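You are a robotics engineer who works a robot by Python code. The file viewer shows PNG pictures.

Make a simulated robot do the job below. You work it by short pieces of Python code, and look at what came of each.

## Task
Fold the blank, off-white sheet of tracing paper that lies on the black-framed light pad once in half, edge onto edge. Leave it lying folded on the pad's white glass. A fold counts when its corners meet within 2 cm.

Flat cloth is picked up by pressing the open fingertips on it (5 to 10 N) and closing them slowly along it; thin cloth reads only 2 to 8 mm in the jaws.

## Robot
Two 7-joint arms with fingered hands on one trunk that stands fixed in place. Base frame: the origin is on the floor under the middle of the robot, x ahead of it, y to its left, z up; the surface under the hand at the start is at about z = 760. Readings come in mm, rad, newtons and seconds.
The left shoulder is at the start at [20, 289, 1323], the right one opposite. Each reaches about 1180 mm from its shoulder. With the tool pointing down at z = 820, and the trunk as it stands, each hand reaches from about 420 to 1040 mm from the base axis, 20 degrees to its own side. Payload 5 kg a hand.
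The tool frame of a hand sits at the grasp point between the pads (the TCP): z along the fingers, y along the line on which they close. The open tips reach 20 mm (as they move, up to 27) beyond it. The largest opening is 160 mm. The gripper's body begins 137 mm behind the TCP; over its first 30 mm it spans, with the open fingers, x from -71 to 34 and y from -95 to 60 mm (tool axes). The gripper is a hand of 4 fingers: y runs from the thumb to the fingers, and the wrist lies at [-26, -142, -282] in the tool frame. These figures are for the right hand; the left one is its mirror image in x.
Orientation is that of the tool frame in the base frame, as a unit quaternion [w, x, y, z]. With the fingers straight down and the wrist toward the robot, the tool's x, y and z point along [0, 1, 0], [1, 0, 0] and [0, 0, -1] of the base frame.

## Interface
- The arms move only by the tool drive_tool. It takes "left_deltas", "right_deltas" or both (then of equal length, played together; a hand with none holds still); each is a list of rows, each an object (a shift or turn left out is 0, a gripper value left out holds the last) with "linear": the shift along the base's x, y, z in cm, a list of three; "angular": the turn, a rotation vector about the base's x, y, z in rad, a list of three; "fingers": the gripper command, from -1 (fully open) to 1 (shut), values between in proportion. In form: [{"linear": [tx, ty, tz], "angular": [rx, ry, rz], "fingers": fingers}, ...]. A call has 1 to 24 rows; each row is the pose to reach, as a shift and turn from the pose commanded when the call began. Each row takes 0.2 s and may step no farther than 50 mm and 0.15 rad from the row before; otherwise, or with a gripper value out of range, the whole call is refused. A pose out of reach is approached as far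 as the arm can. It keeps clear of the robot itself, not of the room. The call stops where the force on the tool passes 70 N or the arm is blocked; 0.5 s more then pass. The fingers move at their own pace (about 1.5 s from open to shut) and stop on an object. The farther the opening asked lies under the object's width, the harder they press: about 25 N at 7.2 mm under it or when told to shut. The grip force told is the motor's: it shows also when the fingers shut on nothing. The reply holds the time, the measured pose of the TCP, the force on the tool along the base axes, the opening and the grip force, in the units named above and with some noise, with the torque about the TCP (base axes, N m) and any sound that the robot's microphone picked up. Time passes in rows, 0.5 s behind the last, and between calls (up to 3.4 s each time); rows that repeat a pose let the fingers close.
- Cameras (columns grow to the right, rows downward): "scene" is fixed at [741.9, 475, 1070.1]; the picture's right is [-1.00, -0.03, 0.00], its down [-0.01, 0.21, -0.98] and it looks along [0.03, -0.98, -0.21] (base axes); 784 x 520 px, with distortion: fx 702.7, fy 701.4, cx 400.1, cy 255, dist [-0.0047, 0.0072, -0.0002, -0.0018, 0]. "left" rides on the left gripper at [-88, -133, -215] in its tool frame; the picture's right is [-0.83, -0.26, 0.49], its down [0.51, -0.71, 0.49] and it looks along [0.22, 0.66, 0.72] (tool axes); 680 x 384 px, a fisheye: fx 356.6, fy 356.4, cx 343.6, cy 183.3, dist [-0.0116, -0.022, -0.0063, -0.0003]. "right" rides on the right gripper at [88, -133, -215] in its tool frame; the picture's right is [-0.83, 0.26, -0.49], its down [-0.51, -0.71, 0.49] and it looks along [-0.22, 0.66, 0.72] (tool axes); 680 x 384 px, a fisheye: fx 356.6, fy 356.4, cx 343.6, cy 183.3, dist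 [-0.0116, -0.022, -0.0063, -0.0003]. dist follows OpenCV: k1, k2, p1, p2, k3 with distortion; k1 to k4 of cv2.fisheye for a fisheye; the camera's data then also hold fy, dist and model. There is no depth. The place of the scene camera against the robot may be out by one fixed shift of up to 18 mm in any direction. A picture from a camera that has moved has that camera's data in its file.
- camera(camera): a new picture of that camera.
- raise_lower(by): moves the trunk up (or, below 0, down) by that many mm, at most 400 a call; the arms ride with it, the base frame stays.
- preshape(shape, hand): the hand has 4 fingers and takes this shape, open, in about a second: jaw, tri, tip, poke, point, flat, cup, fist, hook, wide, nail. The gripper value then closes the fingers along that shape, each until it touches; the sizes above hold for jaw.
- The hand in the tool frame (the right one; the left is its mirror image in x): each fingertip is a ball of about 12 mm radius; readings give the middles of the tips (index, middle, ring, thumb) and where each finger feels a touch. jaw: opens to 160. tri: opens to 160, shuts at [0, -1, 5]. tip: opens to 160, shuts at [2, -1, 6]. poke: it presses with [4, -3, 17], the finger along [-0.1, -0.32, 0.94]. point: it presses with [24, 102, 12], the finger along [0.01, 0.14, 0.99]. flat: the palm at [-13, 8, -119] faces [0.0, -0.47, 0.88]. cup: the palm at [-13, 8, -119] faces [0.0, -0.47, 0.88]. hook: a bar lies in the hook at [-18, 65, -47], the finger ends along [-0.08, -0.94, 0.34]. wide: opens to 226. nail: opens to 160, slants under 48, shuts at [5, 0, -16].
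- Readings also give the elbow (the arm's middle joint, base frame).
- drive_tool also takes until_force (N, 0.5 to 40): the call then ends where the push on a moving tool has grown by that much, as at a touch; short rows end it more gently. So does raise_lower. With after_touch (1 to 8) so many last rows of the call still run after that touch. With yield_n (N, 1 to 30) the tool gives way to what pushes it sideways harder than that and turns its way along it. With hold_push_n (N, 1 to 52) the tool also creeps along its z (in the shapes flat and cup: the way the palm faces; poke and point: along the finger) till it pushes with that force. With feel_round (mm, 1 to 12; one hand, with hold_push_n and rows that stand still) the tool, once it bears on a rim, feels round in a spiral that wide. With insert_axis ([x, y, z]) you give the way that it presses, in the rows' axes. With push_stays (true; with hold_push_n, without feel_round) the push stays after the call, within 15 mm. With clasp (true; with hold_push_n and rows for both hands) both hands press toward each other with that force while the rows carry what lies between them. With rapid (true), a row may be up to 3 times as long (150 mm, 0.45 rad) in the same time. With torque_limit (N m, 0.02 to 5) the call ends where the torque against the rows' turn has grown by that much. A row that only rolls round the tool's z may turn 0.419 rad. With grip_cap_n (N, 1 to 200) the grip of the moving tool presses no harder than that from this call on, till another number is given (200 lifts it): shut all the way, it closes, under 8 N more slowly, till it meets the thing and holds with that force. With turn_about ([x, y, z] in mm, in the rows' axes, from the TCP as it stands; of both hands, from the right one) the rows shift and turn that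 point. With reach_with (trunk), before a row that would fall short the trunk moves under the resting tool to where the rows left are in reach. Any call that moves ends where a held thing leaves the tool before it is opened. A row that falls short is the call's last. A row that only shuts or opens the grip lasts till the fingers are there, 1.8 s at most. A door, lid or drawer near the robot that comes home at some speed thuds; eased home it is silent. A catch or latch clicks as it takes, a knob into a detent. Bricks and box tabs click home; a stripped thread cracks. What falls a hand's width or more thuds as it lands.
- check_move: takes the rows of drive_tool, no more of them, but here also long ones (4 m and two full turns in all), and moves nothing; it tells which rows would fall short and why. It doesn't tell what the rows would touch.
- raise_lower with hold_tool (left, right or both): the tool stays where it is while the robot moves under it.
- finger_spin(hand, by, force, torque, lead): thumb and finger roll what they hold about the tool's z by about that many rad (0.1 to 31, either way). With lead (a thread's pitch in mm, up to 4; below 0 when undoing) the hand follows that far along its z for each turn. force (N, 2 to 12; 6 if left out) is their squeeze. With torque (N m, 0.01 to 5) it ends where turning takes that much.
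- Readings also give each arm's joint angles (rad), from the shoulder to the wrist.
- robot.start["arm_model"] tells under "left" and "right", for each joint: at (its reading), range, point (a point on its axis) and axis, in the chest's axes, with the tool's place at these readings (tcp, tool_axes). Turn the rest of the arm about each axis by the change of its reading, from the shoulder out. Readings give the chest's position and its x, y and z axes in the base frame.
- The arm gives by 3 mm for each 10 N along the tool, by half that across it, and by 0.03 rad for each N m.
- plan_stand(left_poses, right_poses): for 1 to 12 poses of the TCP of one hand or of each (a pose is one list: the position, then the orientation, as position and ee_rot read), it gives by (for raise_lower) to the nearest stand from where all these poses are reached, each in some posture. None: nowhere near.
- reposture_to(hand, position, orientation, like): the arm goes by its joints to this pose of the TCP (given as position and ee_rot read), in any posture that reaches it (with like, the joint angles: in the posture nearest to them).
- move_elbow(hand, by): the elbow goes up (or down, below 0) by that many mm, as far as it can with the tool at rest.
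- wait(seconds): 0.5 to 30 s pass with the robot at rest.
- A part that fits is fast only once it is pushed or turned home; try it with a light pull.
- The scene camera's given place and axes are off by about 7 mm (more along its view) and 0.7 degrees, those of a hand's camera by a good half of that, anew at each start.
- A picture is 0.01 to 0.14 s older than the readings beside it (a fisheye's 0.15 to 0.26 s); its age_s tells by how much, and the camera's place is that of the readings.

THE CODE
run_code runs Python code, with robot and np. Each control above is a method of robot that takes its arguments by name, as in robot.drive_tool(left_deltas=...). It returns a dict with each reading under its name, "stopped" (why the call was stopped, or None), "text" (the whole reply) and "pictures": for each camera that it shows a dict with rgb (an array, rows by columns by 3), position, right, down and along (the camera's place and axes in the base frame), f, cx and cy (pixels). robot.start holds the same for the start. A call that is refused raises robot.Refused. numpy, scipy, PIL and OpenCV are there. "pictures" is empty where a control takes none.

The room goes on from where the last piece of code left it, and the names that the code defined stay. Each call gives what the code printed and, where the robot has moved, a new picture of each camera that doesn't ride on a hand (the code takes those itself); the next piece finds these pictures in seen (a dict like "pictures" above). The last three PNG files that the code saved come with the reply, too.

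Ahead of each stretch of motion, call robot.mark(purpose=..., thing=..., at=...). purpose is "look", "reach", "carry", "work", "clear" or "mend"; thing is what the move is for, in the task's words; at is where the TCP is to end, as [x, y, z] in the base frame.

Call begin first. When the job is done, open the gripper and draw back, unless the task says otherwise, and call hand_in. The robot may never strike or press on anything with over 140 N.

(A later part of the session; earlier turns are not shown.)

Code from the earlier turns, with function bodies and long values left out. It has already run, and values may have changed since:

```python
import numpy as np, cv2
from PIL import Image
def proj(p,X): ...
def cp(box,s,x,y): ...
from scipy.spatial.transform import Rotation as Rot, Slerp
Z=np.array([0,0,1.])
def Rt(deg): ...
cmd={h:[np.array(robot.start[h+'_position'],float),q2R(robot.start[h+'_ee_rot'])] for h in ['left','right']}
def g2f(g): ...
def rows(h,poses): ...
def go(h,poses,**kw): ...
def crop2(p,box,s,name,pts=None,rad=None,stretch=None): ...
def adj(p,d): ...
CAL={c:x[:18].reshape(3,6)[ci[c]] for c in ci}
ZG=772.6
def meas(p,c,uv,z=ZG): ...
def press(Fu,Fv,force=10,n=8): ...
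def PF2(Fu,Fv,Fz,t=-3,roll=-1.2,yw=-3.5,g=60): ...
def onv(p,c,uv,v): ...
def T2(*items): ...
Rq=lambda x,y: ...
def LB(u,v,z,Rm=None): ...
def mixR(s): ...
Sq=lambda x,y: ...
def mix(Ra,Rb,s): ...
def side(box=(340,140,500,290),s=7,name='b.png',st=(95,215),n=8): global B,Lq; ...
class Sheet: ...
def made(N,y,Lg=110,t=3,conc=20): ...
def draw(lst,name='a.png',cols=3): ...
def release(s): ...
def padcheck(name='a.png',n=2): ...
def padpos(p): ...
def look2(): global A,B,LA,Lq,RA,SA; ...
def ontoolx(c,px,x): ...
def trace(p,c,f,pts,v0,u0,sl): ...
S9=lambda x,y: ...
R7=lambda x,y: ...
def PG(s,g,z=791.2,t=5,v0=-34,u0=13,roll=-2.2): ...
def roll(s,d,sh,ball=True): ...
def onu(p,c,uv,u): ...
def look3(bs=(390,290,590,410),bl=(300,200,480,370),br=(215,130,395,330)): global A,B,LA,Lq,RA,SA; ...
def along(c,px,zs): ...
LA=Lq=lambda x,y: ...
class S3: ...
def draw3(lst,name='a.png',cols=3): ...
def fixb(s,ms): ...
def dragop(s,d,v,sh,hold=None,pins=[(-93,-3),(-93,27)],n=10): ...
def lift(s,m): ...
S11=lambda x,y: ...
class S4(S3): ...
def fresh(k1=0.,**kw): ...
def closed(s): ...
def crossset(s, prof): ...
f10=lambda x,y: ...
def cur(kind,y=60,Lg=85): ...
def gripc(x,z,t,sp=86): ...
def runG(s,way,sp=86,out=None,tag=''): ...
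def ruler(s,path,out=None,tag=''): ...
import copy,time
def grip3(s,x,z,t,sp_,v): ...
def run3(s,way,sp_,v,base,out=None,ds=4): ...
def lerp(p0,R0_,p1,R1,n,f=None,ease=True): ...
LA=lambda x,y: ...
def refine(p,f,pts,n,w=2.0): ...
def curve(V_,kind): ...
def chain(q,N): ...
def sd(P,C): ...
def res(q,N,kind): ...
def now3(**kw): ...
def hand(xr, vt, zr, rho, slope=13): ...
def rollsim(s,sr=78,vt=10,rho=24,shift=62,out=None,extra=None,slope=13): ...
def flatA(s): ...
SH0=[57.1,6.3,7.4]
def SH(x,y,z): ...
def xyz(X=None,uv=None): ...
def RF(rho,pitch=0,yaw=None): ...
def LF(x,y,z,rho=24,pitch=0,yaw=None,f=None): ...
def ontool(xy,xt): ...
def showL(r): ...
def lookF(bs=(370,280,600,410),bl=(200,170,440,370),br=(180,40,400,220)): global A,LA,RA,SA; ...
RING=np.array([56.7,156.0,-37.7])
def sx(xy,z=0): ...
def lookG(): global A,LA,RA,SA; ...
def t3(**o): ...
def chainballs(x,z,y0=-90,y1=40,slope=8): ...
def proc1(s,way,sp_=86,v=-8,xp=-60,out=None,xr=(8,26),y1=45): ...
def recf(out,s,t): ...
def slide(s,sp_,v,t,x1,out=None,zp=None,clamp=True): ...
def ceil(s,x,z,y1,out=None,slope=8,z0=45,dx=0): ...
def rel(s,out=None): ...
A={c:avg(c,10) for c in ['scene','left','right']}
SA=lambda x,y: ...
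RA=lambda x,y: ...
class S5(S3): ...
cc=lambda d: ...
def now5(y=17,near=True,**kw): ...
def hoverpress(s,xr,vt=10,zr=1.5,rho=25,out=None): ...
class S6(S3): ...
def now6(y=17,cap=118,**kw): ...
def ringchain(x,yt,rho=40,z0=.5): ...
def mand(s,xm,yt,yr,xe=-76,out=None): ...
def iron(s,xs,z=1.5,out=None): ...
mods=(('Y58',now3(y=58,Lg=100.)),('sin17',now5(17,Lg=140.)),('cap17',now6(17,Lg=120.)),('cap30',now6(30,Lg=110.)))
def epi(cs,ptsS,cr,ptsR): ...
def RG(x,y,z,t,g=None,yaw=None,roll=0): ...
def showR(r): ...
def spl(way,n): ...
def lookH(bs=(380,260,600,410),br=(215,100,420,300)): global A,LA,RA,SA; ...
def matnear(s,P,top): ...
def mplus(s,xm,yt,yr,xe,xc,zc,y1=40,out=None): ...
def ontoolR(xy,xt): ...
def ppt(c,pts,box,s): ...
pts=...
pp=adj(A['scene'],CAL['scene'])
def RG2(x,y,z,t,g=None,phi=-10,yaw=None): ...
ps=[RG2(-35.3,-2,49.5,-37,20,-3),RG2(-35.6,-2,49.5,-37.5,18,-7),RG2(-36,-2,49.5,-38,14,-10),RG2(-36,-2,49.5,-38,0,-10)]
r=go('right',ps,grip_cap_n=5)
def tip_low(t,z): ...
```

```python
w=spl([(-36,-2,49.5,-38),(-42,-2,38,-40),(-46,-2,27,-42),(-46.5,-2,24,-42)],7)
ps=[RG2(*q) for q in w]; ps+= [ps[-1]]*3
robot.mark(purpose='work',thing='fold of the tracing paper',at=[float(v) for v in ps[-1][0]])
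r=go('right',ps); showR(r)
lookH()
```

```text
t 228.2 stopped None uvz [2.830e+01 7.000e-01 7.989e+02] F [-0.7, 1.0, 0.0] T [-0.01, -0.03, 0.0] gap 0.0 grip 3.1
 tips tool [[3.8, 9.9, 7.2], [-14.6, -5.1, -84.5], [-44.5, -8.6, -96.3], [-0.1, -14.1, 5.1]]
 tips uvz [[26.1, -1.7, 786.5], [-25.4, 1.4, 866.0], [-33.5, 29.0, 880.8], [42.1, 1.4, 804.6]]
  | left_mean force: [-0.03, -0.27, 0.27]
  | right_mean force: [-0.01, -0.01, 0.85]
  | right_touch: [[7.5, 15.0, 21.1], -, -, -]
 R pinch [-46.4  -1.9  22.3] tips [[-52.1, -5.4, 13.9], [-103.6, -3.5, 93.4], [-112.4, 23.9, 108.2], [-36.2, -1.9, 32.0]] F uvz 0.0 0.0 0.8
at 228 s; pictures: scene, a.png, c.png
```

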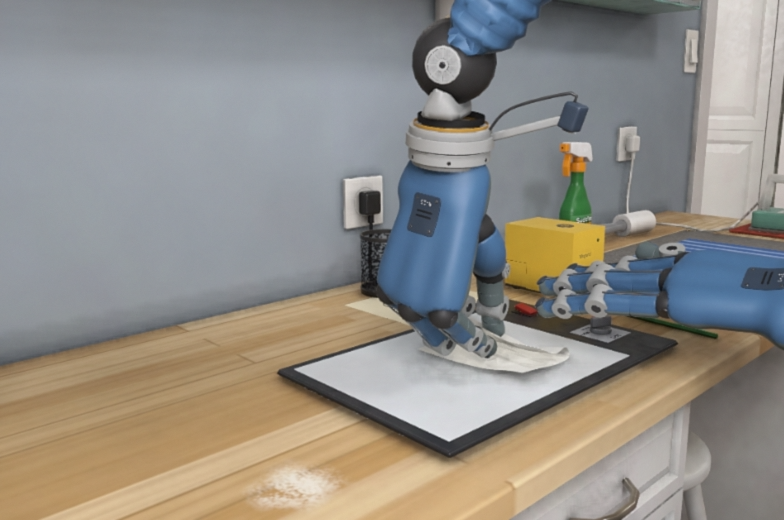

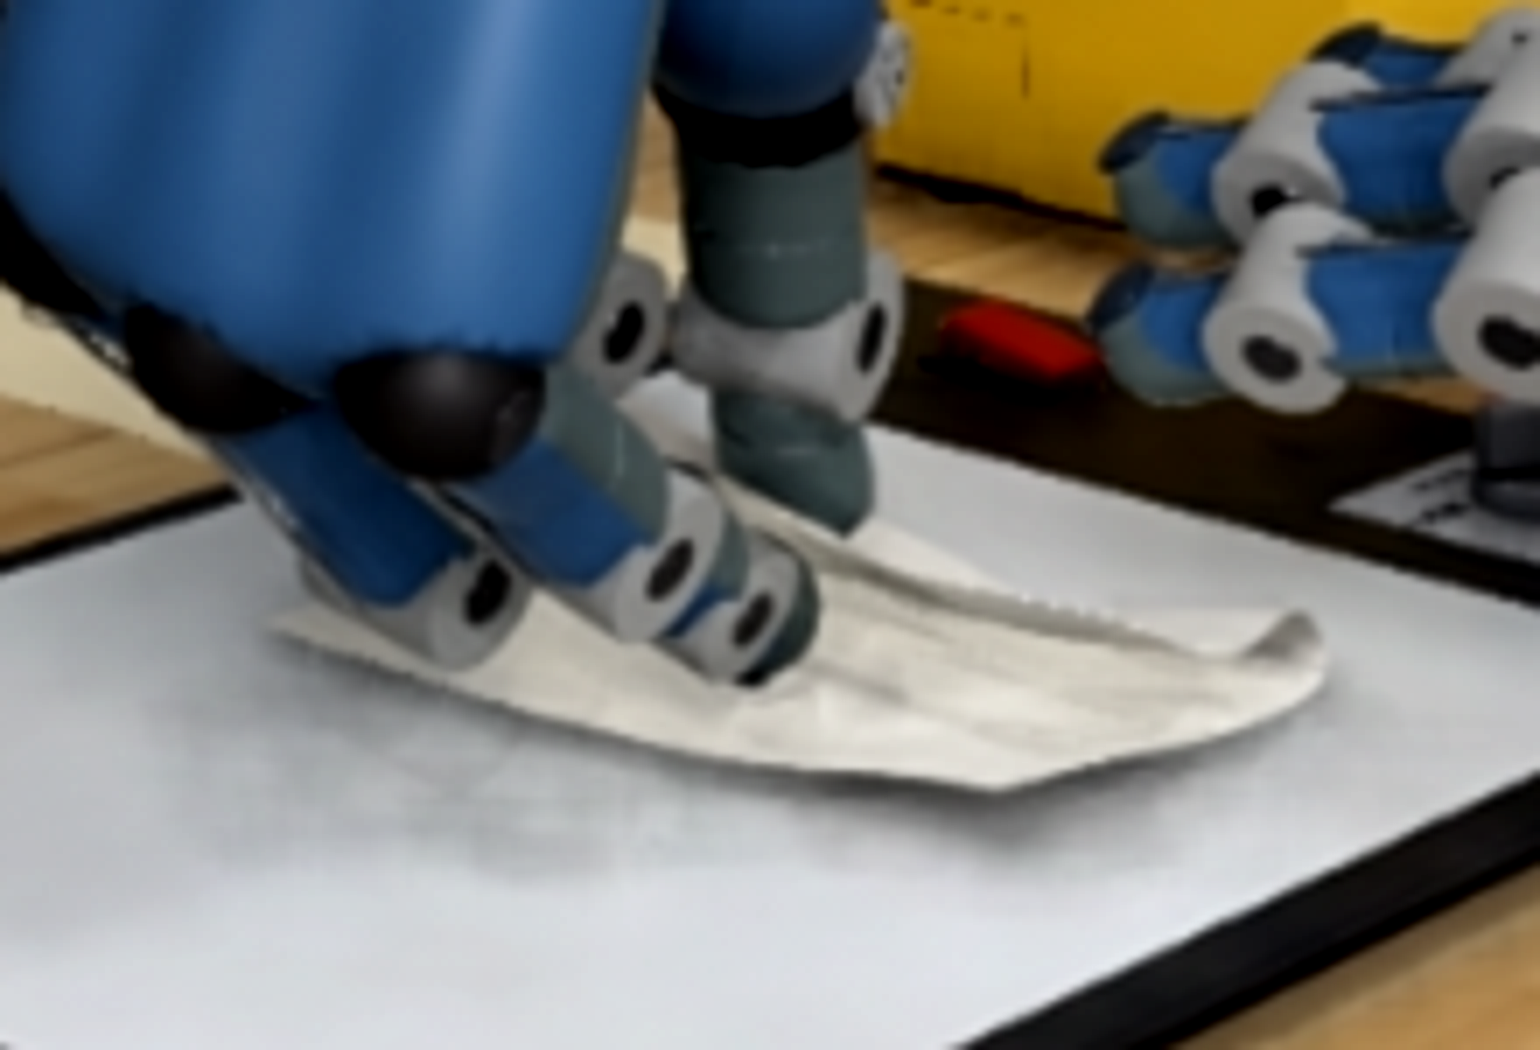

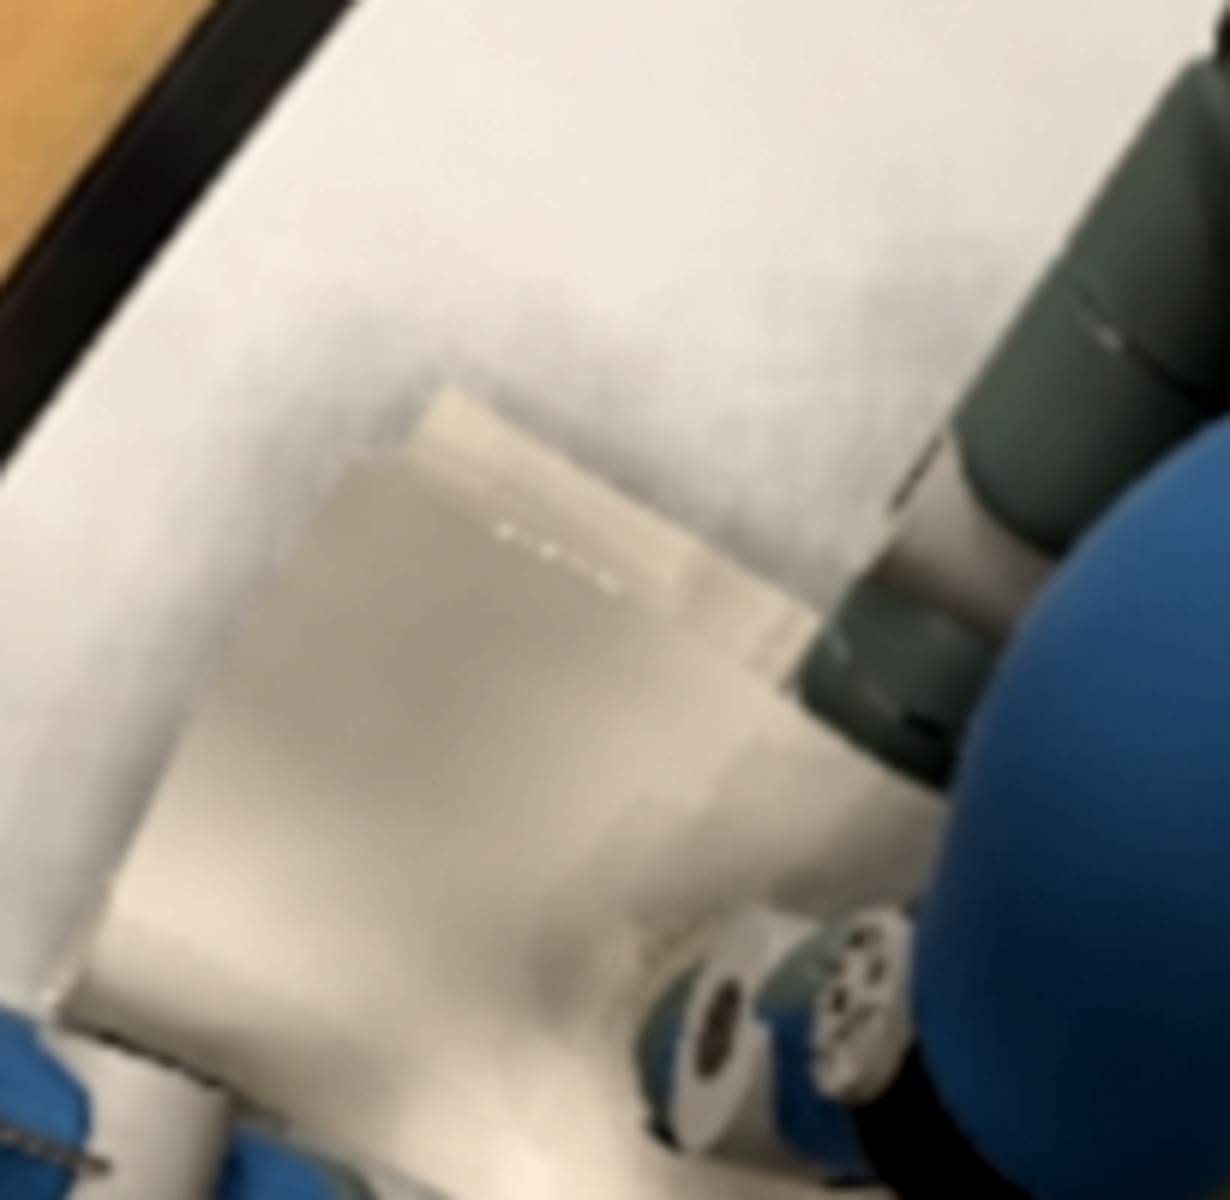

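```python
print('bot corner',t3(scene=(1005,792),right=(447,380)))
print('far bot corner',sx((268,627),1))
print('apex',t3(scene=(1327,668),right=(48,995)))
A0=dict(A)
w=spl([(-46.5,-2,24,-42),(-56.5,-2,23.8,-42)],4)
ps=[RG2(*q) for q in w]; ps+= [ps[-1]]*3
r=go('right',ps); showR(r)
lookH()
```

```text
bot corner (array([-80.5, -80. ,  11.8]), [0.8, 0.8])
far bot corner [-90.1  68.9   1. ]
apex (array([ 15.4, -72.6,   4.8]), [0.5, 0.5])
t 229.8 stopped None uvz [ 19.9   1.8 798.6] F [-0.8, -0.6, 1.4] T [-0.01, 0.01, 0.0] gap 0.0 grip 3.3
 tips tool [[3.8, 9.9, 7.2], [-15.6, -4.7, -82.6], [-44.8, -8.9, -96.4], [-0.1, -14.1, 5.1]]
 tips uvz [[17.7, -0.7, 786.2], [-32.9, 3.8, 864.2], [-41.8, 30.3, 880.9], [33.7, 2.5, 804.3]]
  | left_mean force: [-0.06, 0.14, -0.17]
  | right_mean force: [-0.87, 0.03, 1.47]
  | right_touch: [[8.1, 15.1, 22.1], -, -, -]
 R pinch [-54.8  -1.   22. ] tips [[-60.5, -4.6, 13.6], [-111.2, -1.3, 91.6], [-120.7, 25.0, 108.3], [-44.6, -1.0, 31.7]] F uvz 0.6 -0.6 1.5
at 230 s; pictures: scene, a.png, c.png
```

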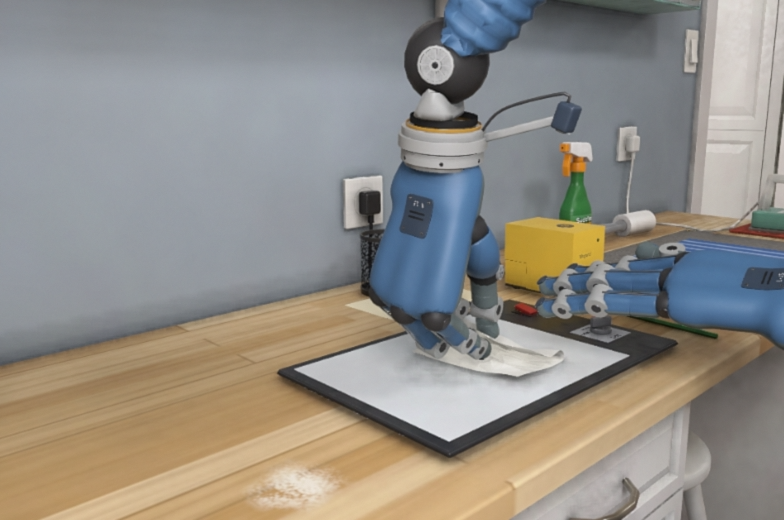

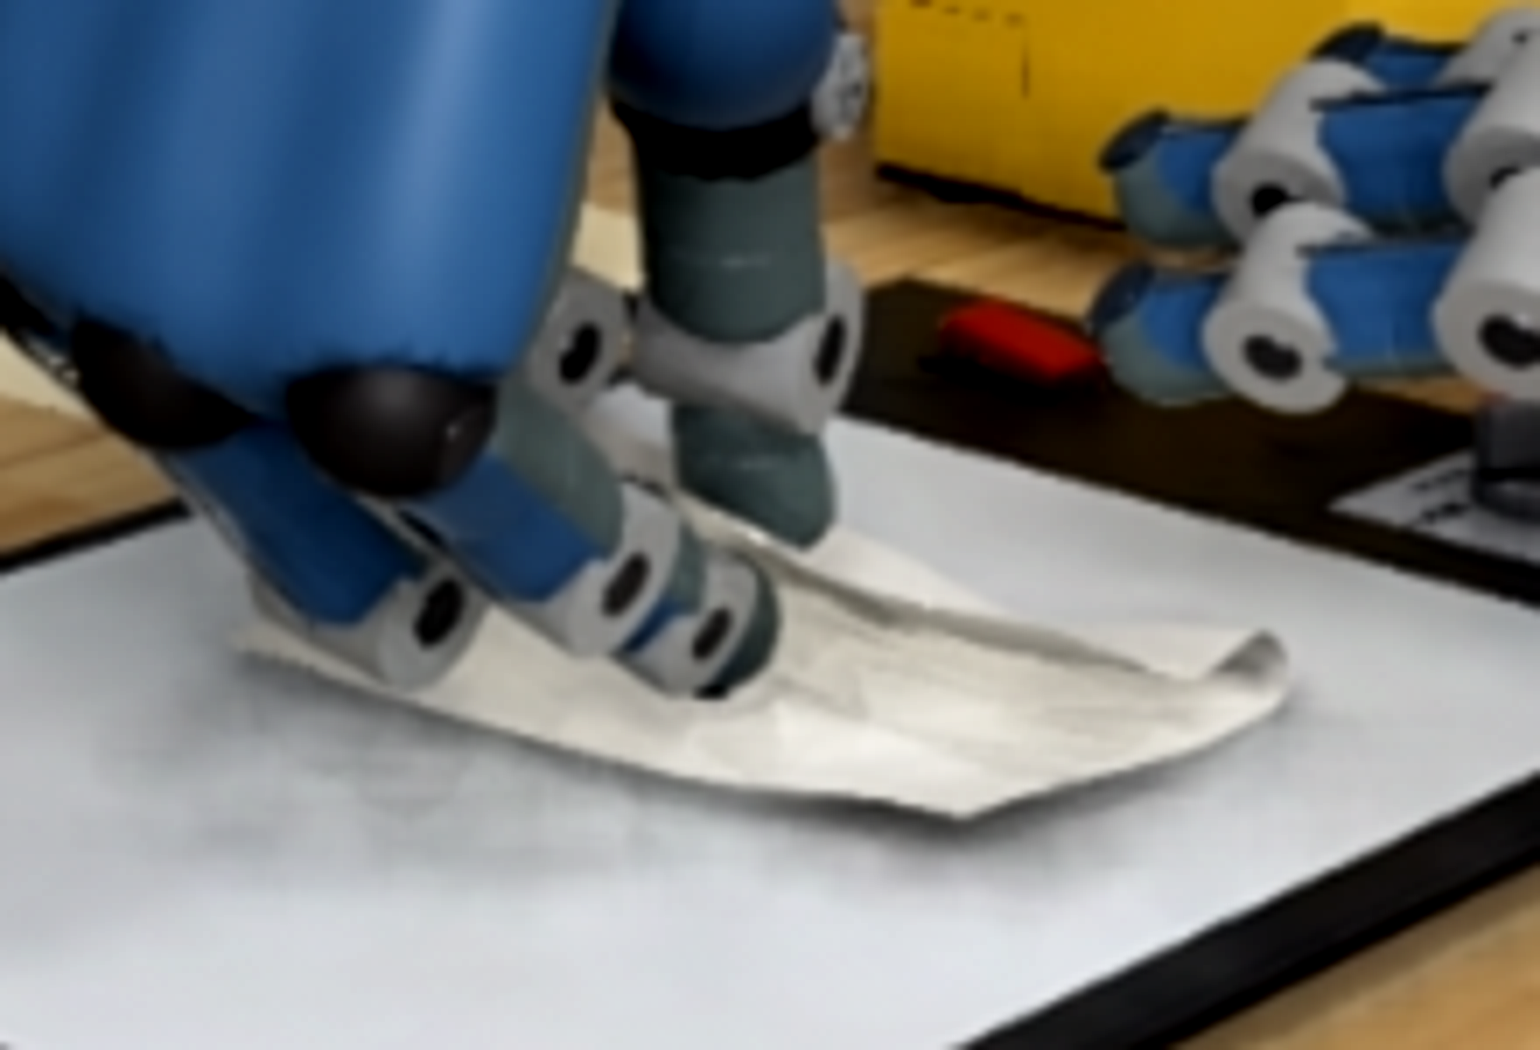

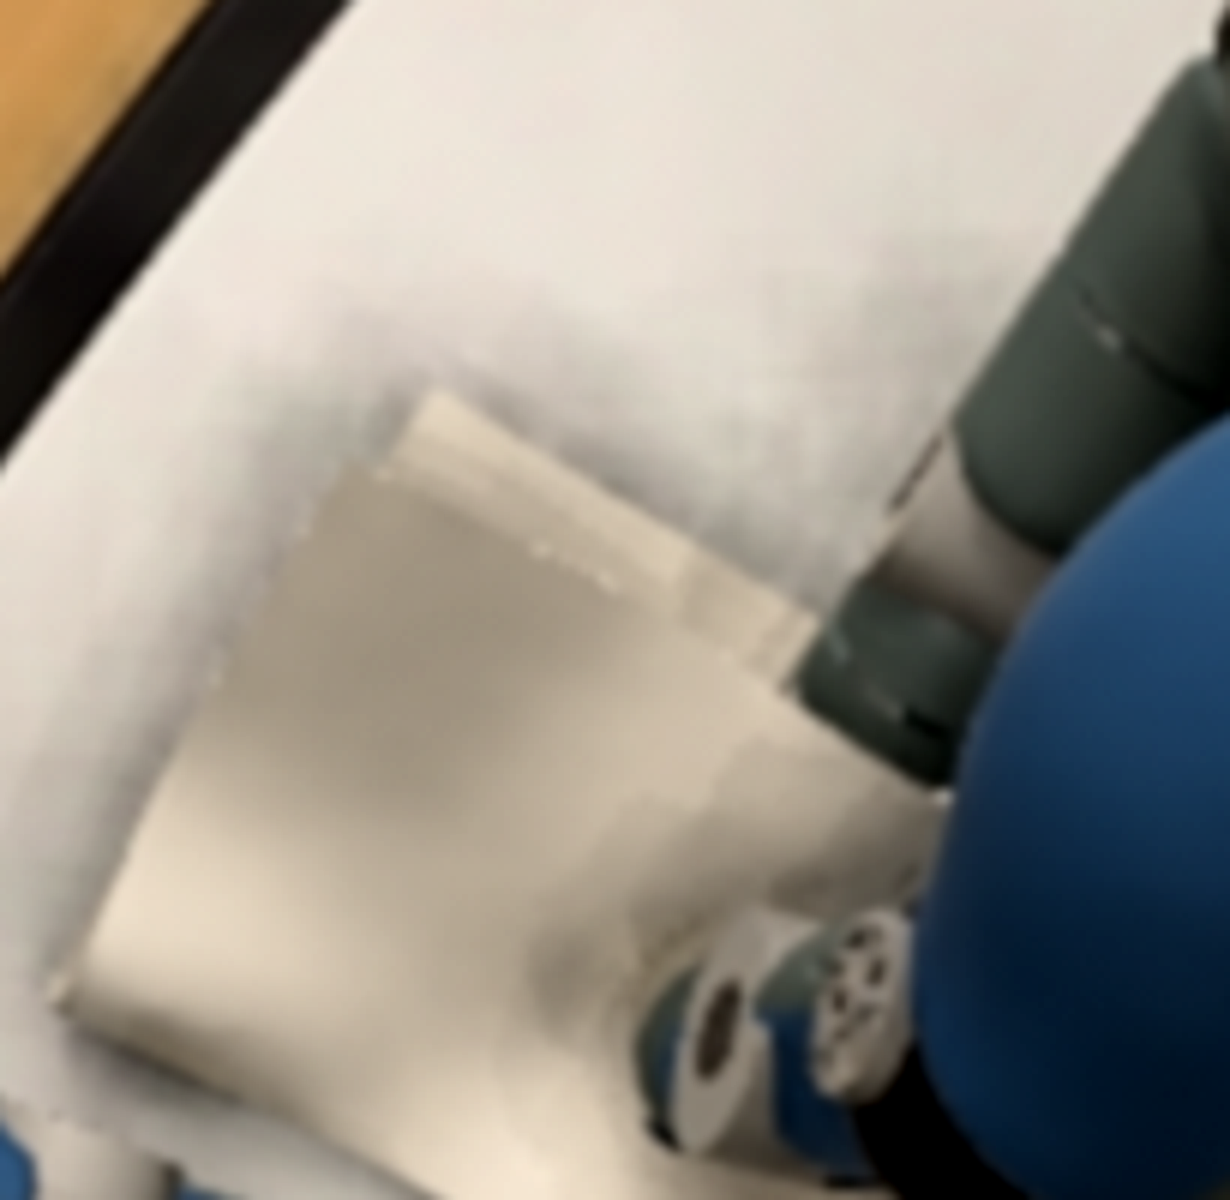

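```python
print('bot corner',t3(scene=(962,820),right=(437,387)))
print('far bot corner',sx((225,645),1))
print('apex',t3(scene=(1287,690),right=(52,992)))
crop2(A['scene'],(450,310,580,390),12,'a.png',stretch=(110,240)); SA=lambda x,y:cp((450,310,580,390),12,x,y)
crop2(A['right'],(200,140,400,340),6,'c.png',stretch=(110,240)); RA=lambda x,y:cp((200,140,400,340),6,x,y)
im=Image.fromarray(A['left']['rgb']); im.resize((im.width*2,im.height*2),Image.BICUBIC).save('b.png')
```

```text
bot corner (array([-87.9, -79.9,   9. ]), [0.9, 0.9])
far bot corner [-101.6   67.5    1. ]
apex (array([  5.9, -72.7,   3.4]), [0.5, 0.5])
at 230 s; pictures: a.png, c.png, b.png
```

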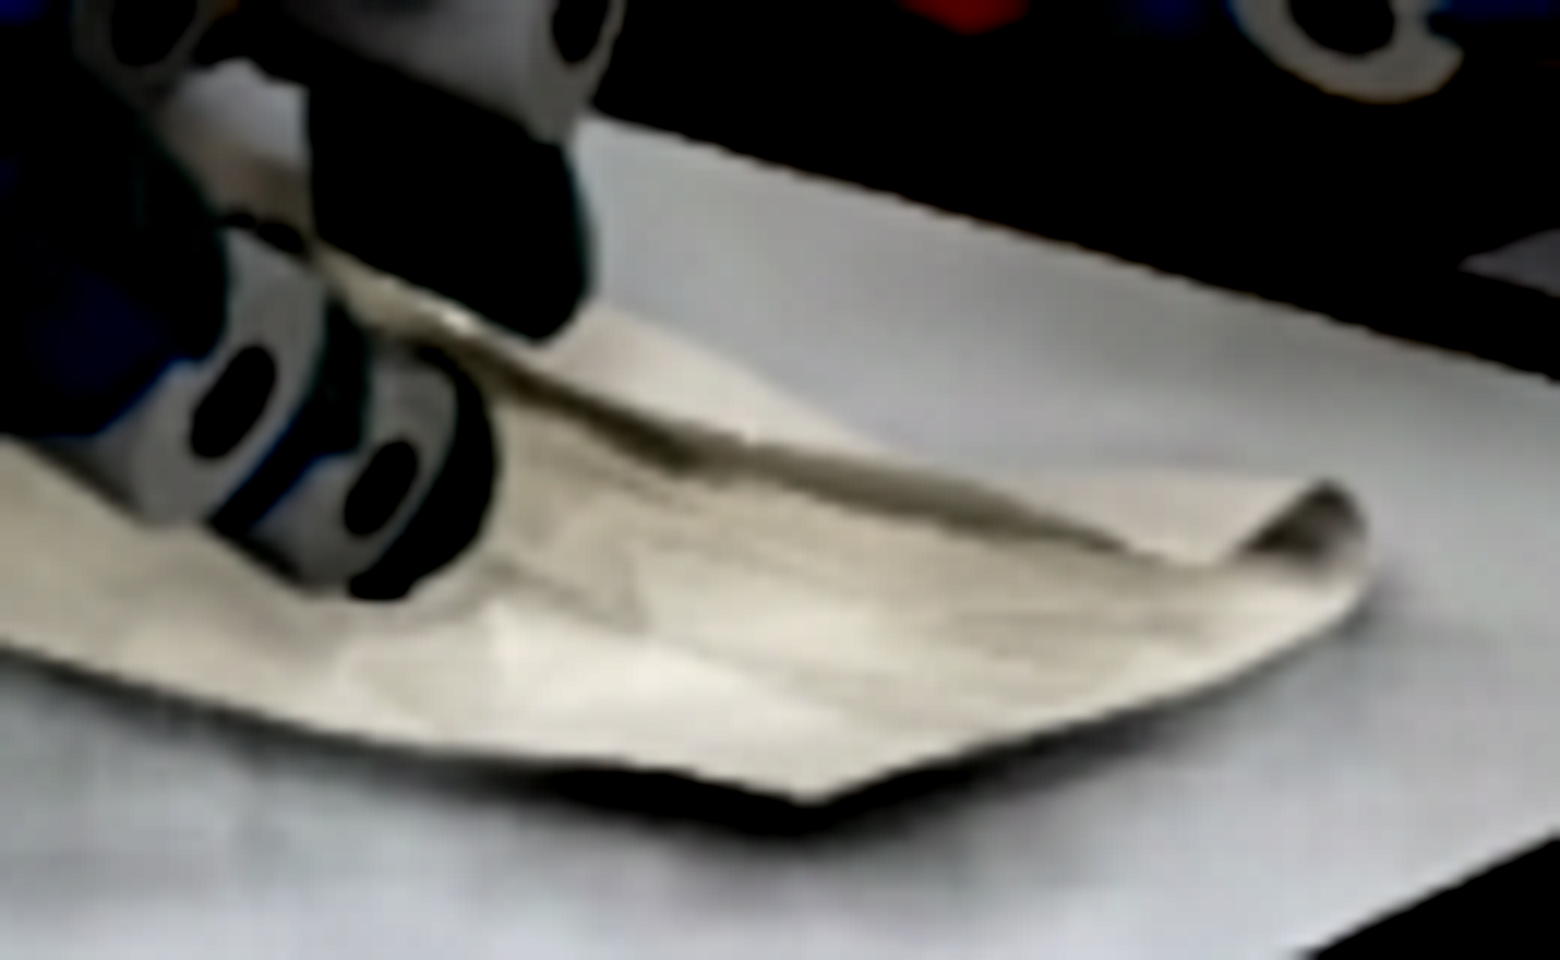

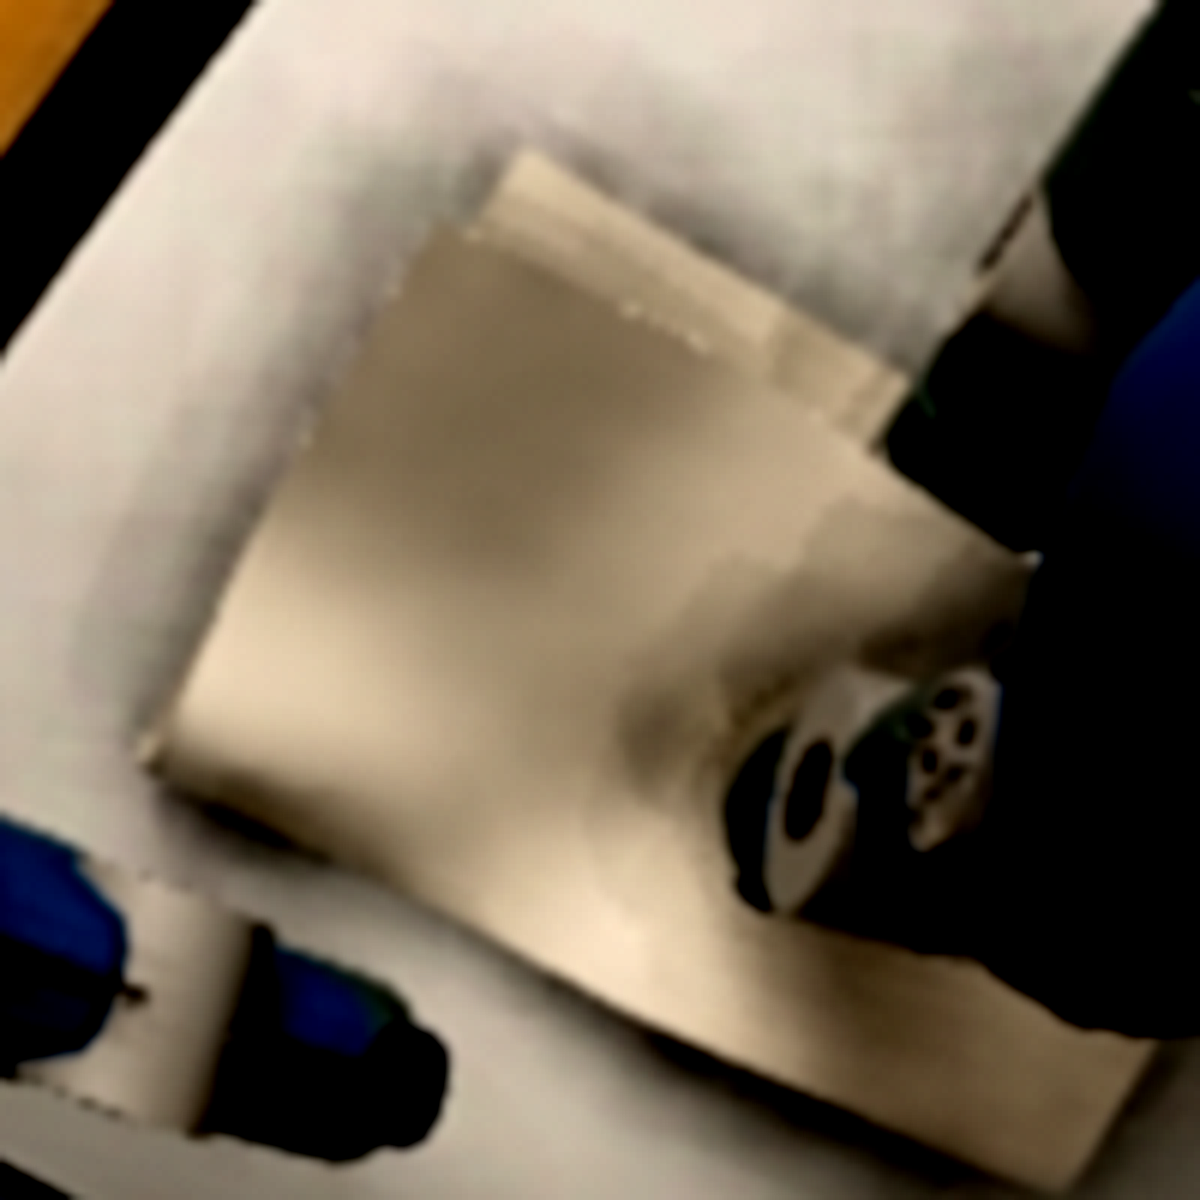

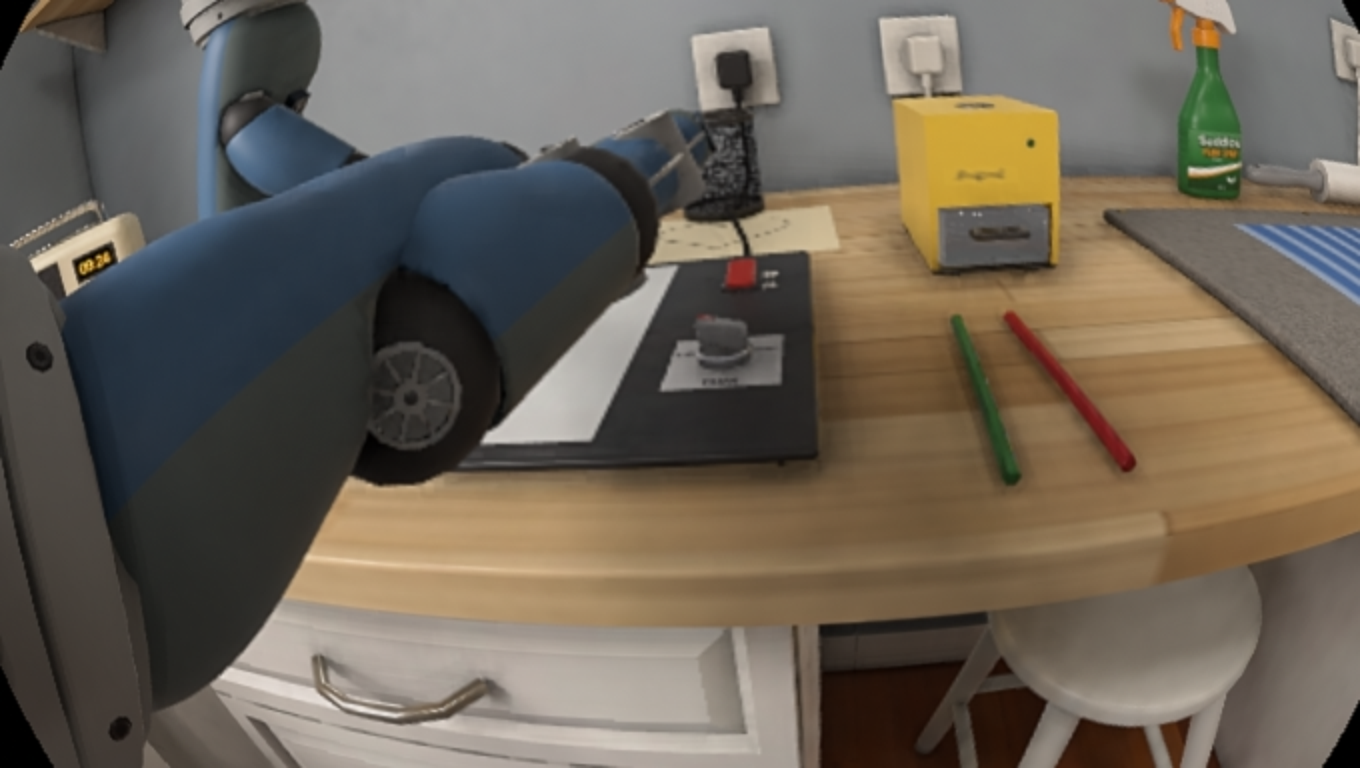

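```python
print('flap corner',t3(scene=(690,470),right=(437,222)), t3(scene=(750,442),right=(437,222)))
print('side edge')
epi('scene',[(690,468),(800,497),(950,520),(1120,550),(1200,568),(1260,530),(1325,482)],'right',[(395,290),(350,360),(307,440),(260,530),(220,610),(180,700)])
print('free edge')
epi('scene',[(690,468),(620,435),(540,392),(450,348),(380,325),(330,285)],'right',[(540,262),(630,310),(705,350),(820,415),(930,485),(1030,560)])
def onz_(c,xy,z):
    f=dict(scene=SA,left=LA,right=RA)[c]; return xyz(meas(A[c],c,f(*xy),ZG+z))
print('bottom free edge',[onz_('right',q,3).tolist() for q in [(640,220),(760,295),(900,378)]])
print('fold',[onz_('right',q,8).tolist() for q in [(150,770),(400,890),(620,1010),(850,1100),(1060,1190)]])
```

```text
flap corner (array([-83. , -77.7,  36.3]), [13.4, 13.4]) (array([-81.8, -80.1,  39.6]), [11.0, 11.0])
side edge
(395, 290) [[-66.0, -86.7, 30.7]]
(350, 360) [[-56.0, -85.4, 26.8]]
(307, 440) [[-44.6, -82.9, 21.6]]
(260, 530) [[-31.3, -80.2, 16.9]]
(220, 610) [[-20.2, -78.4, 17.6]]
(180, 700) [[-7.7, -76.0, 17.9]]
free edge
(540, 262) []
(630, 310) []
(705, 350) [[-81.6, -54.7, 34.0]]
(820, 415) [[-83.6, -40.3, 37.7]]
(930, 485) [[-84.7, -24.7, 39.4]]
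(1030, 560) []
bottom free edge [[-88.6, -62.3, 3.0], [-90.4, -43.5, 3.0], [-92.8, -21.1, 3.0]]
fold [[6.1, -71.8, 8.0], [1.8, -34.9, 8.0], [0.7, 1.6, 8.0], [-4.3, 40.5, 8.0], [-7.2, 82.0, 8.0]]
at 230 s; pictures: none, as the robot has not moved
```

```python
SA=lambda x,y:cp((380,260,600,410),7,x,y); RA=lambda x,y:cp((215,100,420,300),6,x,y)
print('PIP near face',t3(scene=(627,583),right=(917,478)))
TL=np.array(r['left_fingertips']); print(TL, RING)
IDX=TL[0]
def LI(x,y,z,rho=0,pitch=6,yaw=6,f=None):
    Rm=RF(rho,pitch,yaw); return (SH(x,y,z)-Rm.apply(IDX),Rm,f)
def ltips(ps): return xyz(ps[0]+ps[1].apply(TL)).tolist()
for rho,pit,yw in [(0,6,6),(4,6,6),(4,8,8),(0,10,8),(-5,10,8)]:
    q=LI(-85,-40,12.5,rho,pit,yw); print(rho,pit,yw,ltips(q),'palm',xyz(q[0]+q[1].apply([13,8,-119])),'cam',xyz(q[0]+q[1].apply([-88,-133,-215])),'wrist',xyz(q[0]+q[1].apply([26,-142,-282])))
print(ltips((cmd['left'][0],cmd['left'][1])))
print(r['left_joints'] if 'left_joints' in r else [k for k in r])
```

```text
PIP near face (array([-113.3,  -35.2,   40.8]), [1.3, 1.3])
[[-20.  148.3 -33.3]
 [ 18.7 168.3 -30.8]
 [ 57.8 155.  -37.5]
 [-65.9  90.6 -75.4]] [ 56.7 156.  -37.7]
0 6 6 [[-85.0, -40.0, 12.5], [-125.9, -25.7, 17.7], [-162.7, -45.4, 18.9], [-30.6, -102.8, 29.8]] palm [ -96.8 -205.1   39.1] cam [  24.8 -357.5   75. ] wrist [ -83.9 -405.5  133.7]
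4 6 6 [[-85.0, -40.0, 12.5], [-126.3, -26.0, 15.0], [-162.9, -46.0, 13.5], [-31.4, -102.6, 33.0]] palm [ -97.4 -205.4   36.8] cam [  22.6 -357.3   79.6] wrist [ -89.5 -406.5  130.3]
4 8 8 [[-85.0, -40.0, 12.5], [-126.8, -27.4, 14.3], [-162.8, -48.7, 13.4], [-29.4, -99.9, 35.3]] palm [ -91.7 -204.8   42.4] cam [  33.3 -350.8   91.1] wrist [ -77.4 -402.2  142.9]
0 10 8 [[-85.0, -40.0, 12.5], [-126.4, -26.8, 16.3], [-162.6, -47.7, 18.6], [-28.6, -99.5, 34.6]] palm [ -91.5 -203.2   50.4] cam [  35.  -348.3   97.8] wrist [ -72.6 -396.   158.7]
-5 10 8 [[-85.0, -40.0, 12.5], [-125.7, -26.1, 19.6], [-161.9, -46.4, 25.2], [-27.9, -100.1, 30.6]] palm [ -90.6 -202.6   53.2] cam [  37.2 -349.1   91.8] wrist [ -65.5 -394.1  162.3]
[[80.5, -35.3, 83.8], [40.0, -22.9, 73.3], [7.5, -43.6, 57.0], [128.1, -98.5, 114.6]]
['stopped', 'text', 't', 'left_position', 'left_ee_rot', 'left_wrist_force', 'left_mean force', 'left_ft_torque', 'left_finger_gap', 'left_gripper_force', 'left_shape', 'left_fingertips', 'left_joint angles', 'left_elbow', 'right_position', 'right_ee_rot', 'right_wrist_force', 'right_mean force', 'right_ft_torque', 'right_finger_gap', 'right_gripper_force', 'right_shape', 'right_fingertips', 'right_touch', 'right_joint angles', 'right_elbow', "right joints allow a turn about the tool's z of", 'trunk travel left (down, up)', 'chest position', 'chest axes', 'pictures']
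at 230 s; pictures: none, as the robot has not moved
```

```python
def fchain(x,y,z=12.5,yaw=6,slope=13,n=7):
    d=np.array([np.sin(np.radians(yaw)),-np.cos(np.radians(yaw)),np.tan(np.radians(slope))])
    return [tuple(np.array([x,y,z])+d*9*k) for k in range(n)]
def tipgrip(s,x,z,t,sp_,v):
    p,b=grip3(s,x,z,t,sp_,v); n=np.array([np.cos(np.radians(-t)),0,np.sin(np.radians(-t))]); P=np.array([x,v,z])
    return p,[tuple(P-n*12.8),tuple(P+n*12.8)]
def pull2(s,x1,lp,sp_=60,v=-3,t=-42,zp=23,out=None,zr=33):
    P=s.at((sp_,v)); x0=-np.sqrt(sp_**2*.93-zr**2)
    for k in range(1,7):
        w=np.array([P[0],P[2],-35])*(1-k/6)+np.array([x0,zr,t])*k/6; p,s.balls=tipgrip(s,*w,sp_,v)
        s.pins=p+[s.pin((-60,y),(-60,y,None)) for y in (-20,20)]; s.step(20)
    gb=s.balls
    for a in np.linspace(1,0,6):
        s.balls=gb+sum([fchain(x-25*a,y,12.5+8*a) for x,y in lp],[]); s.step(20)
    lb=sum([fchain(x,y) for x,y in lp],[]); lpin=[s.pin((x,y),(x,y,0.)) for x,y in lp]
    for a in np.linspace(0,1,11):
        p,b=tipgrip(s,x0+(x1-x0)*a,zr+(zp-zr)*min(1,a*1.6),t,sp_,v); s.balls=b+lb; s.pins=p+lpin; s.step(25)
    recf(out,s,'pulled %.0f'%x1)
    xf=x1-8; q=s.at((xf,v)); q2=s.at((xf,v+8))
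    s.pins=p+[s.pin((xf,v),(q[0],q[1],0.)),s.pin((xf,v+8),(q2[0],None,None))]
    for a in np.linspace(0,1,6):
        s.balls=b+sum([fchain(x-20*a,y-60*a,12.5+3*a) for x,y in lp],[]); s.step(20)
    s.balls=b; s.step(40)
    recf(out,s,'left out')
t0=time.time(); out=[]
s=copy.deepcopy(mods[2][1]); print(s.h, s.free())
pull2(s,-77,[(-52,-57),(-93,-43)],out=out); ceil(s,-30,2,45,out=out); print(rel(s,out=out)); print(time.time()-t0)
draw3(out,cols=2)
```

```text
16.583333333333332 [[54.0, 0.0, 89.0], [55.0, 0.0, 89.0]]
[[-13.0, -2.0, 3.0], [-16.0, -3.0, 3.0]]
2.5660202503204346
at 230 s; pictures: a.png
```

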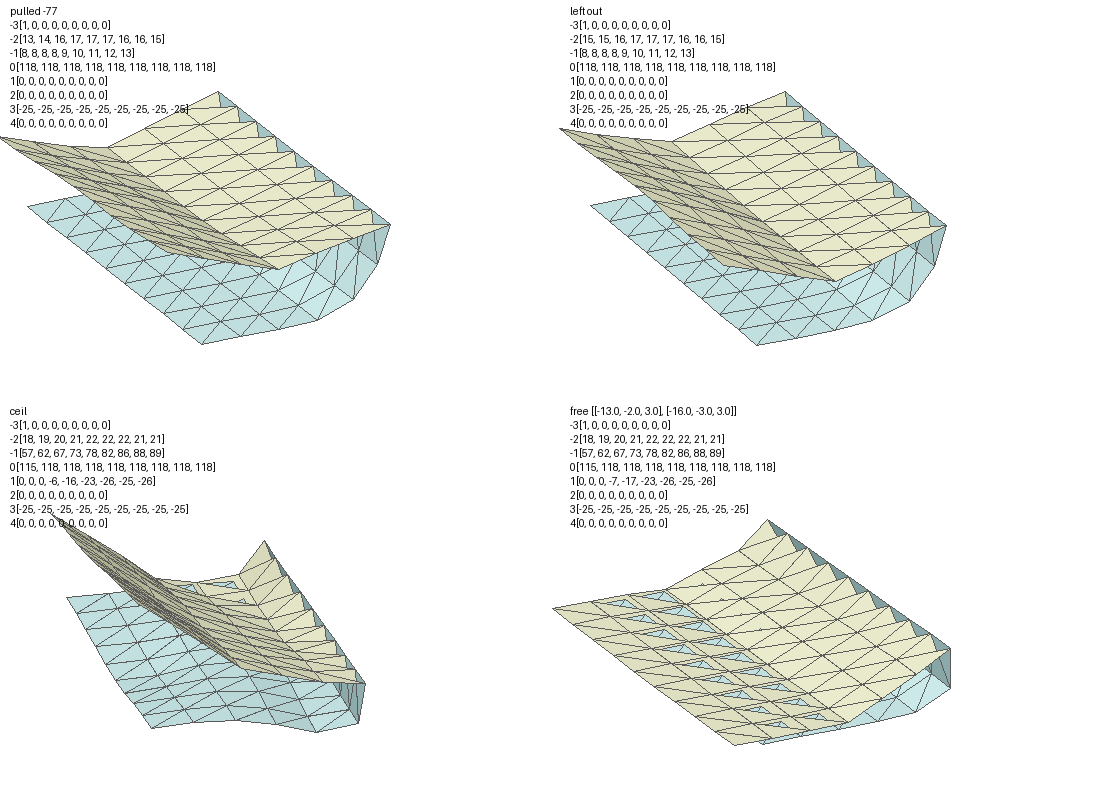

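```python
t0=time.time()
for nm,m in mods:
    print(nm)
    for lp_n,lp in (('two',[(-52,-57),(-93,-43)]),('one',[(-90,-46)])):
        for x1 in (-70,-74,-78,-82):
            s=copy.deepcopy(m); pull2(s,x1,lp)
            row=[]
            s2=copy.deepcopy(s); row.append(('none',rel(s2)))
            for xc,zc in ((-38,2),(-30,2),(-24,6)):
                s2=copy.deepcopy(s); ceil(s2,xc,zc,45); row.append(((xc,zc),rel(s2)))
            print('  ',lp_n,x1,' | '.join('%s %s'%(a,' '.join('%d/%d/%d'%tuple(c) for c in b)) for a,b in row))
    if time.time()-t0>100: break
print(time.time()-t0)
```

```text
Y58
   two -70 none 38/-1/76 39/-1/81 | (-38, 2) 37/-1/76 39/-1/81 | (-30, 2) 38/-1/76 39/-1/81 | (-24, 6) 38/-1/76 39/-1/81
   two -74 none 38/-1/76 39/-1/81 | (-38, 2) 24/-2/66 23/-2/71 | (-30, 2) 31/-1/71 31/-1/76 | (-24, 6) 38/-1/76 39/-1/81
   two -78 none 38/-1/76 39/-1/81 | (-38, 2) 6/-2/44 3/-2/47 | (-30, 2) 25/-1/67 24/-1/71 | (-24, 6) 34/-1/74 35/-1/79
   two -82 none 38/0/76 39/0/81 | (-38, 2) -1/-3/25 -5/-3/28 | (-30, 2) 9/-2/48 5/-2/51 | (-24, 6) 19/-1/61 17/-2/65
   one -70 none 38/1/76 39/1/81 | (-38, 2) 38/1/76 39/1/81 | (-30, 2) 38/1/76 39/1/81 | (-24, 6) 38/1/76 39/1/81
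   one -74 none 38/1/76 39/2/81 | (-38, 2) 38/1/76 39/2/81 | (-30, 2) 38/1/76 39/2/81 | (-24, 6) 38/1/76 39/2/81
   one -78 none 38/2/76 39/2/81 | (-38, 2) 27/1/68 27/1/73 | (-30, 2) 38/2/76 39/2/81 | (-24, 6) 38/2/76 39/2/81
   one -82 none 38/3/76 39/4/81 | (-38, 2) 17/0/58 15/0/63 | (-30, 2) 36/3/75 37/3/80 | (-24, 6) 38/3/76 39/4/81
sin17
   two -70 none 47/0/83 47/0/85 | (-38, 2) -2/-1/35 -4/-1/35 | (-30, 2) 2/-1/46 -1/-2/46 | (-24, 6) 12/-1/57 10/-1/59
   two -74 none 46/1/81 46/1/84 | (-38, 2) -9/-2/19 -12/-2/17 | (-30, 2) -7/-1/28 -9/-1/27 | (-24, 6) -4/-1/29 -7/-1/29
   two -78 none 23/0/72 22/0/74 | (-38, 2) -13/-2/9 -17/-3/9 | (-30, 2) -13/-2/7 -16/-2/7 | (-24, 6) -10/-2/5 -14/-2/3
   two -82 none 6/0/59 6/0/61 | (-38, 2) -18/-1/9 -18/-1/10 | (-30, 2) -22/-2/10 -24/-2/11 | (-24, 6) -19/-4/7 -25/-4/8
   one -70 none 46/3/83 46/3/85 | (-38, 2) 8/-1/52 6/-1/53 | (-30, 2) 13/-1/60 10/-1/62 | (-24, 6) 30/1/73 28/0/76
   one -74 none 47/4/83 47/4/85 | (-38, 2) -1/-2/40 -4/-2/40 | (-30, 2) 7/-1/52 4/-1/54 | (-24, 6) 14/0/59 13/0/61
   one -78 none 47/5/83 47/5/85 | (-38, 2) -5/-2/30 -7/-2/31 | (-30, 2) 2/-1/43 0/-1/45 | (-24, 6) 3/-1/43 1/-1/45
   one -82 none 22/2/72 22/2/73 | (-38, 2) -14/-3/10 -15/-3/10 | (-30, 2) 8/-1/64 6/-1/65 | (-24, 6) 10/-2/60 6/-2/62
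cap17
   two -70 none 53/1/88 54/1/89 | (-38, 2) -5/-1/32 -6/-1/31 | (-30, 2) -3/-1/40 -6/-2/39 | (-24, 6) 9/0/58 8/0/59
   two -74 none 41/1/85 42/1/85 | (-38, 2) -11/-2/12 -15/-2/8 | (-30, 2) -11/-2/19 -13/-2/18 | (-24, 6) -8/-1/28 -9/-1/27
   two -78 none 20/1/75 21/1/76 | (-38, 2) -14/-3/6 -18/-3/6 | (-30, 2) -14/-2/3 -17/-2/4 | (-24, 6) -12/-2/2 -14/-2/1
   two -82 none 5/1/63 7/1/64 | (-38, 2) -19/-1/6 -20/-1/8 | (-30, 2) -23/-3/8 -26/-3/8 | (-24, 6) -18/-2/3 -21/-3/1
   one -70 none 54/3/89 55/3/89 | (-38, 2) 0/0/44 -1/0/43 | (-30, 2) 3/-1/51 1/-1/51 | (-24, 6) 21/1/70 20/1/71
   one -74 none 51/4/88 52/5/88 | (-38, 2) -7/-2/28 -11/-3/26 | (-30, 2) -1/-1/44 -3/-1/45 | (-24, 6) 8/0/56 7/0/57
   one -78 none 32/4/82 34/4/82 | (-38, 2) -12/-3/8 -15/-3/6 | (-30, 2) -9/-2/25 -11/-2/25 | (-24, 6) -8/-1/30 -8/-1/30
   one -82 none 16/3/73 18/3/73 | (-38, 2) -15/-3/5 -17/-4/6 | (-30, 2) 7/-1/65 4/-1/65 | (-24, 6) 7/-2/58 1/-3/58
104.05356907844543
at 230 s; pictures: none, as the robot has not moved
```

```python
for rho in (4,5,6): print(rho,ltips(LI(-46,-64,12.5,rho,10,-4)))
print(ltips(LI(80.5,-35.3,83.8,25,2,7.4)))
n=15
wl=spl([(80.5,-35.3,83.8,25,2,7.4),(60,-90,82,22,4,5),(15,-124,68,16,6,2),(-48,-128,46,10,8,-1),(-82,-106,31,6,10,-3),(-76,-68,26,5,10,-4)],n)
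lp=[LI(*q) for q in wl]
wr=spl([(-56.5,-2,23.8,-42),(-54,-2,32,-41),(-49,-2,40,-40)],7)
rp=[RG2(-56.5,-2,23.8,-42)]*(n-7)+[RG2(*q) for q in wr]
print(robot.check_move(left_deltas=rows('left',lp+[LI(-46,-64,11,5,10,-4)]),right_deltas=rows('right',rp+[rp[-1]]))['text'])
for q in lp: print(ltips(q))
```

```text
4 [[-45.9, -64.0, 12.5], [-84.2, -43.0, 13.7], [-123.9, -56.3, 13.2], [-4.0, -133.3, 37.7]]
5 [[-45.9, -64.0, 12.5], [-84.3, -43.1, 13.0], [-123.9, -56.5, 11.9], [-4.2, -133.2, 38.5]]
6 [[-45.9, -64.0, 12.5], [-84.4, -43.2, 12.3], [-123.8, -56.8, 10.5], [-4.5, -133.0, 39.3]]
[[80.5, -35.3, 83.8], [40.0, -22.9, 73.3], [7.5, -43.5, 57.0], [128.1, -98.5, 114.7]]
every row is in reach
left fingertips at the last pose, as now bent (base frame): [[626.0, -255.0, 784.0], [668.0, -243.0, 785.0], [686.0, -206.0, 784.0], [547.0, -232.0, 810.0]]
right fingertips at the last pose, as now bent (base frame): [[673.0, -292.0, 803.0], [710.0, -262.0, 884.0], [734.0, -276.0, 900.0], [663.0, -307.0, 821.0]]
[[78.6, -46.5, 83.7], [38.1, -33.9, 73.4], [5.4, -54.5, 57.3], [125.9, -109.8, 114.8]]
[[74.8, -59.9, 83.5], [34.4, -47.0, 73.3], [1.3, -67.4, 57.8], [121.9, -123.4, 114.7]]
[[68.7, -74.6, 82.9], [28.4, -61.3, 73.2], [-5.1, -81.5, 58.3], [115.4, -138.2, 114.3]]
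[[60.5, -89.2, 82.1], [20.1, -75.4, 72.9], [-14.0, -95.3, 59.0], [106.8, -153.1, 113.4]]
[[48.2, -104.3, 79.2], [7.8, -89.8, 71.0], [-27.0, -109.2, 58.4], [94.0, -168.6, 110.1]]
[[30.4, -118.3, 73.3], [-9.9, -103.0, 66.5], [-45.7, -121.7, 55.6], [76.0, -183.2, 103.4]]
[[10.8, -124.5, 66.6], [-29.4, -108.3, 61.2], [-65.9, -126.3, 52.1], [56.1, -190.1, 96.0]]
[[-10.6, -126.5, 59.5], [-50.6, -109.6, 55.3], [-87.9, -126.9, 47.7], [34.2, -192.7, 88.1]]
[[-32.6, -127.7, 51.8], [-72.3, -109.9, 48.7], [-110.2, -126.5, 42.6], [11.8, -194.5, 79.7]]
[[-52.2, -127.6, 44.4], [-91.6, -109.0, 42.4], [-130.1, -124.8, 37.7], [-8.3, -195.0, 71.7]]
[[-72.4, -118.7, 36.5], [-111.5, -99.3, 35.6], [-150.5, -114.3, 32.7], [-29.2, -186.6, 63.6]]
[[-82.0, -106.2, 31.1], [-120.7, -86.2, 30.9], [-160.0, -100.4, 29.1], [-39.2, -174.6, 57.8]]
[[-81.6, -93.5, 28.3], [-120.2, -73.0, 28.5], [-159.5, -86.9, 27.1], [-39.3, -162.2, 54.6]]
[[-79.7, -80.0, 26.6], [-118.0, -59.1, 27.1], [-157.5, -72.8, 25.9], [-37.7, -149.0, 52.7]]
[[-76.0, -68.0, 26.0], [-114.3, -47.0, 26.5], [-153.9, -60.6, 25.4], [-34.3, -137.2, 52.0]]
at 230 s; pictures: scene
```

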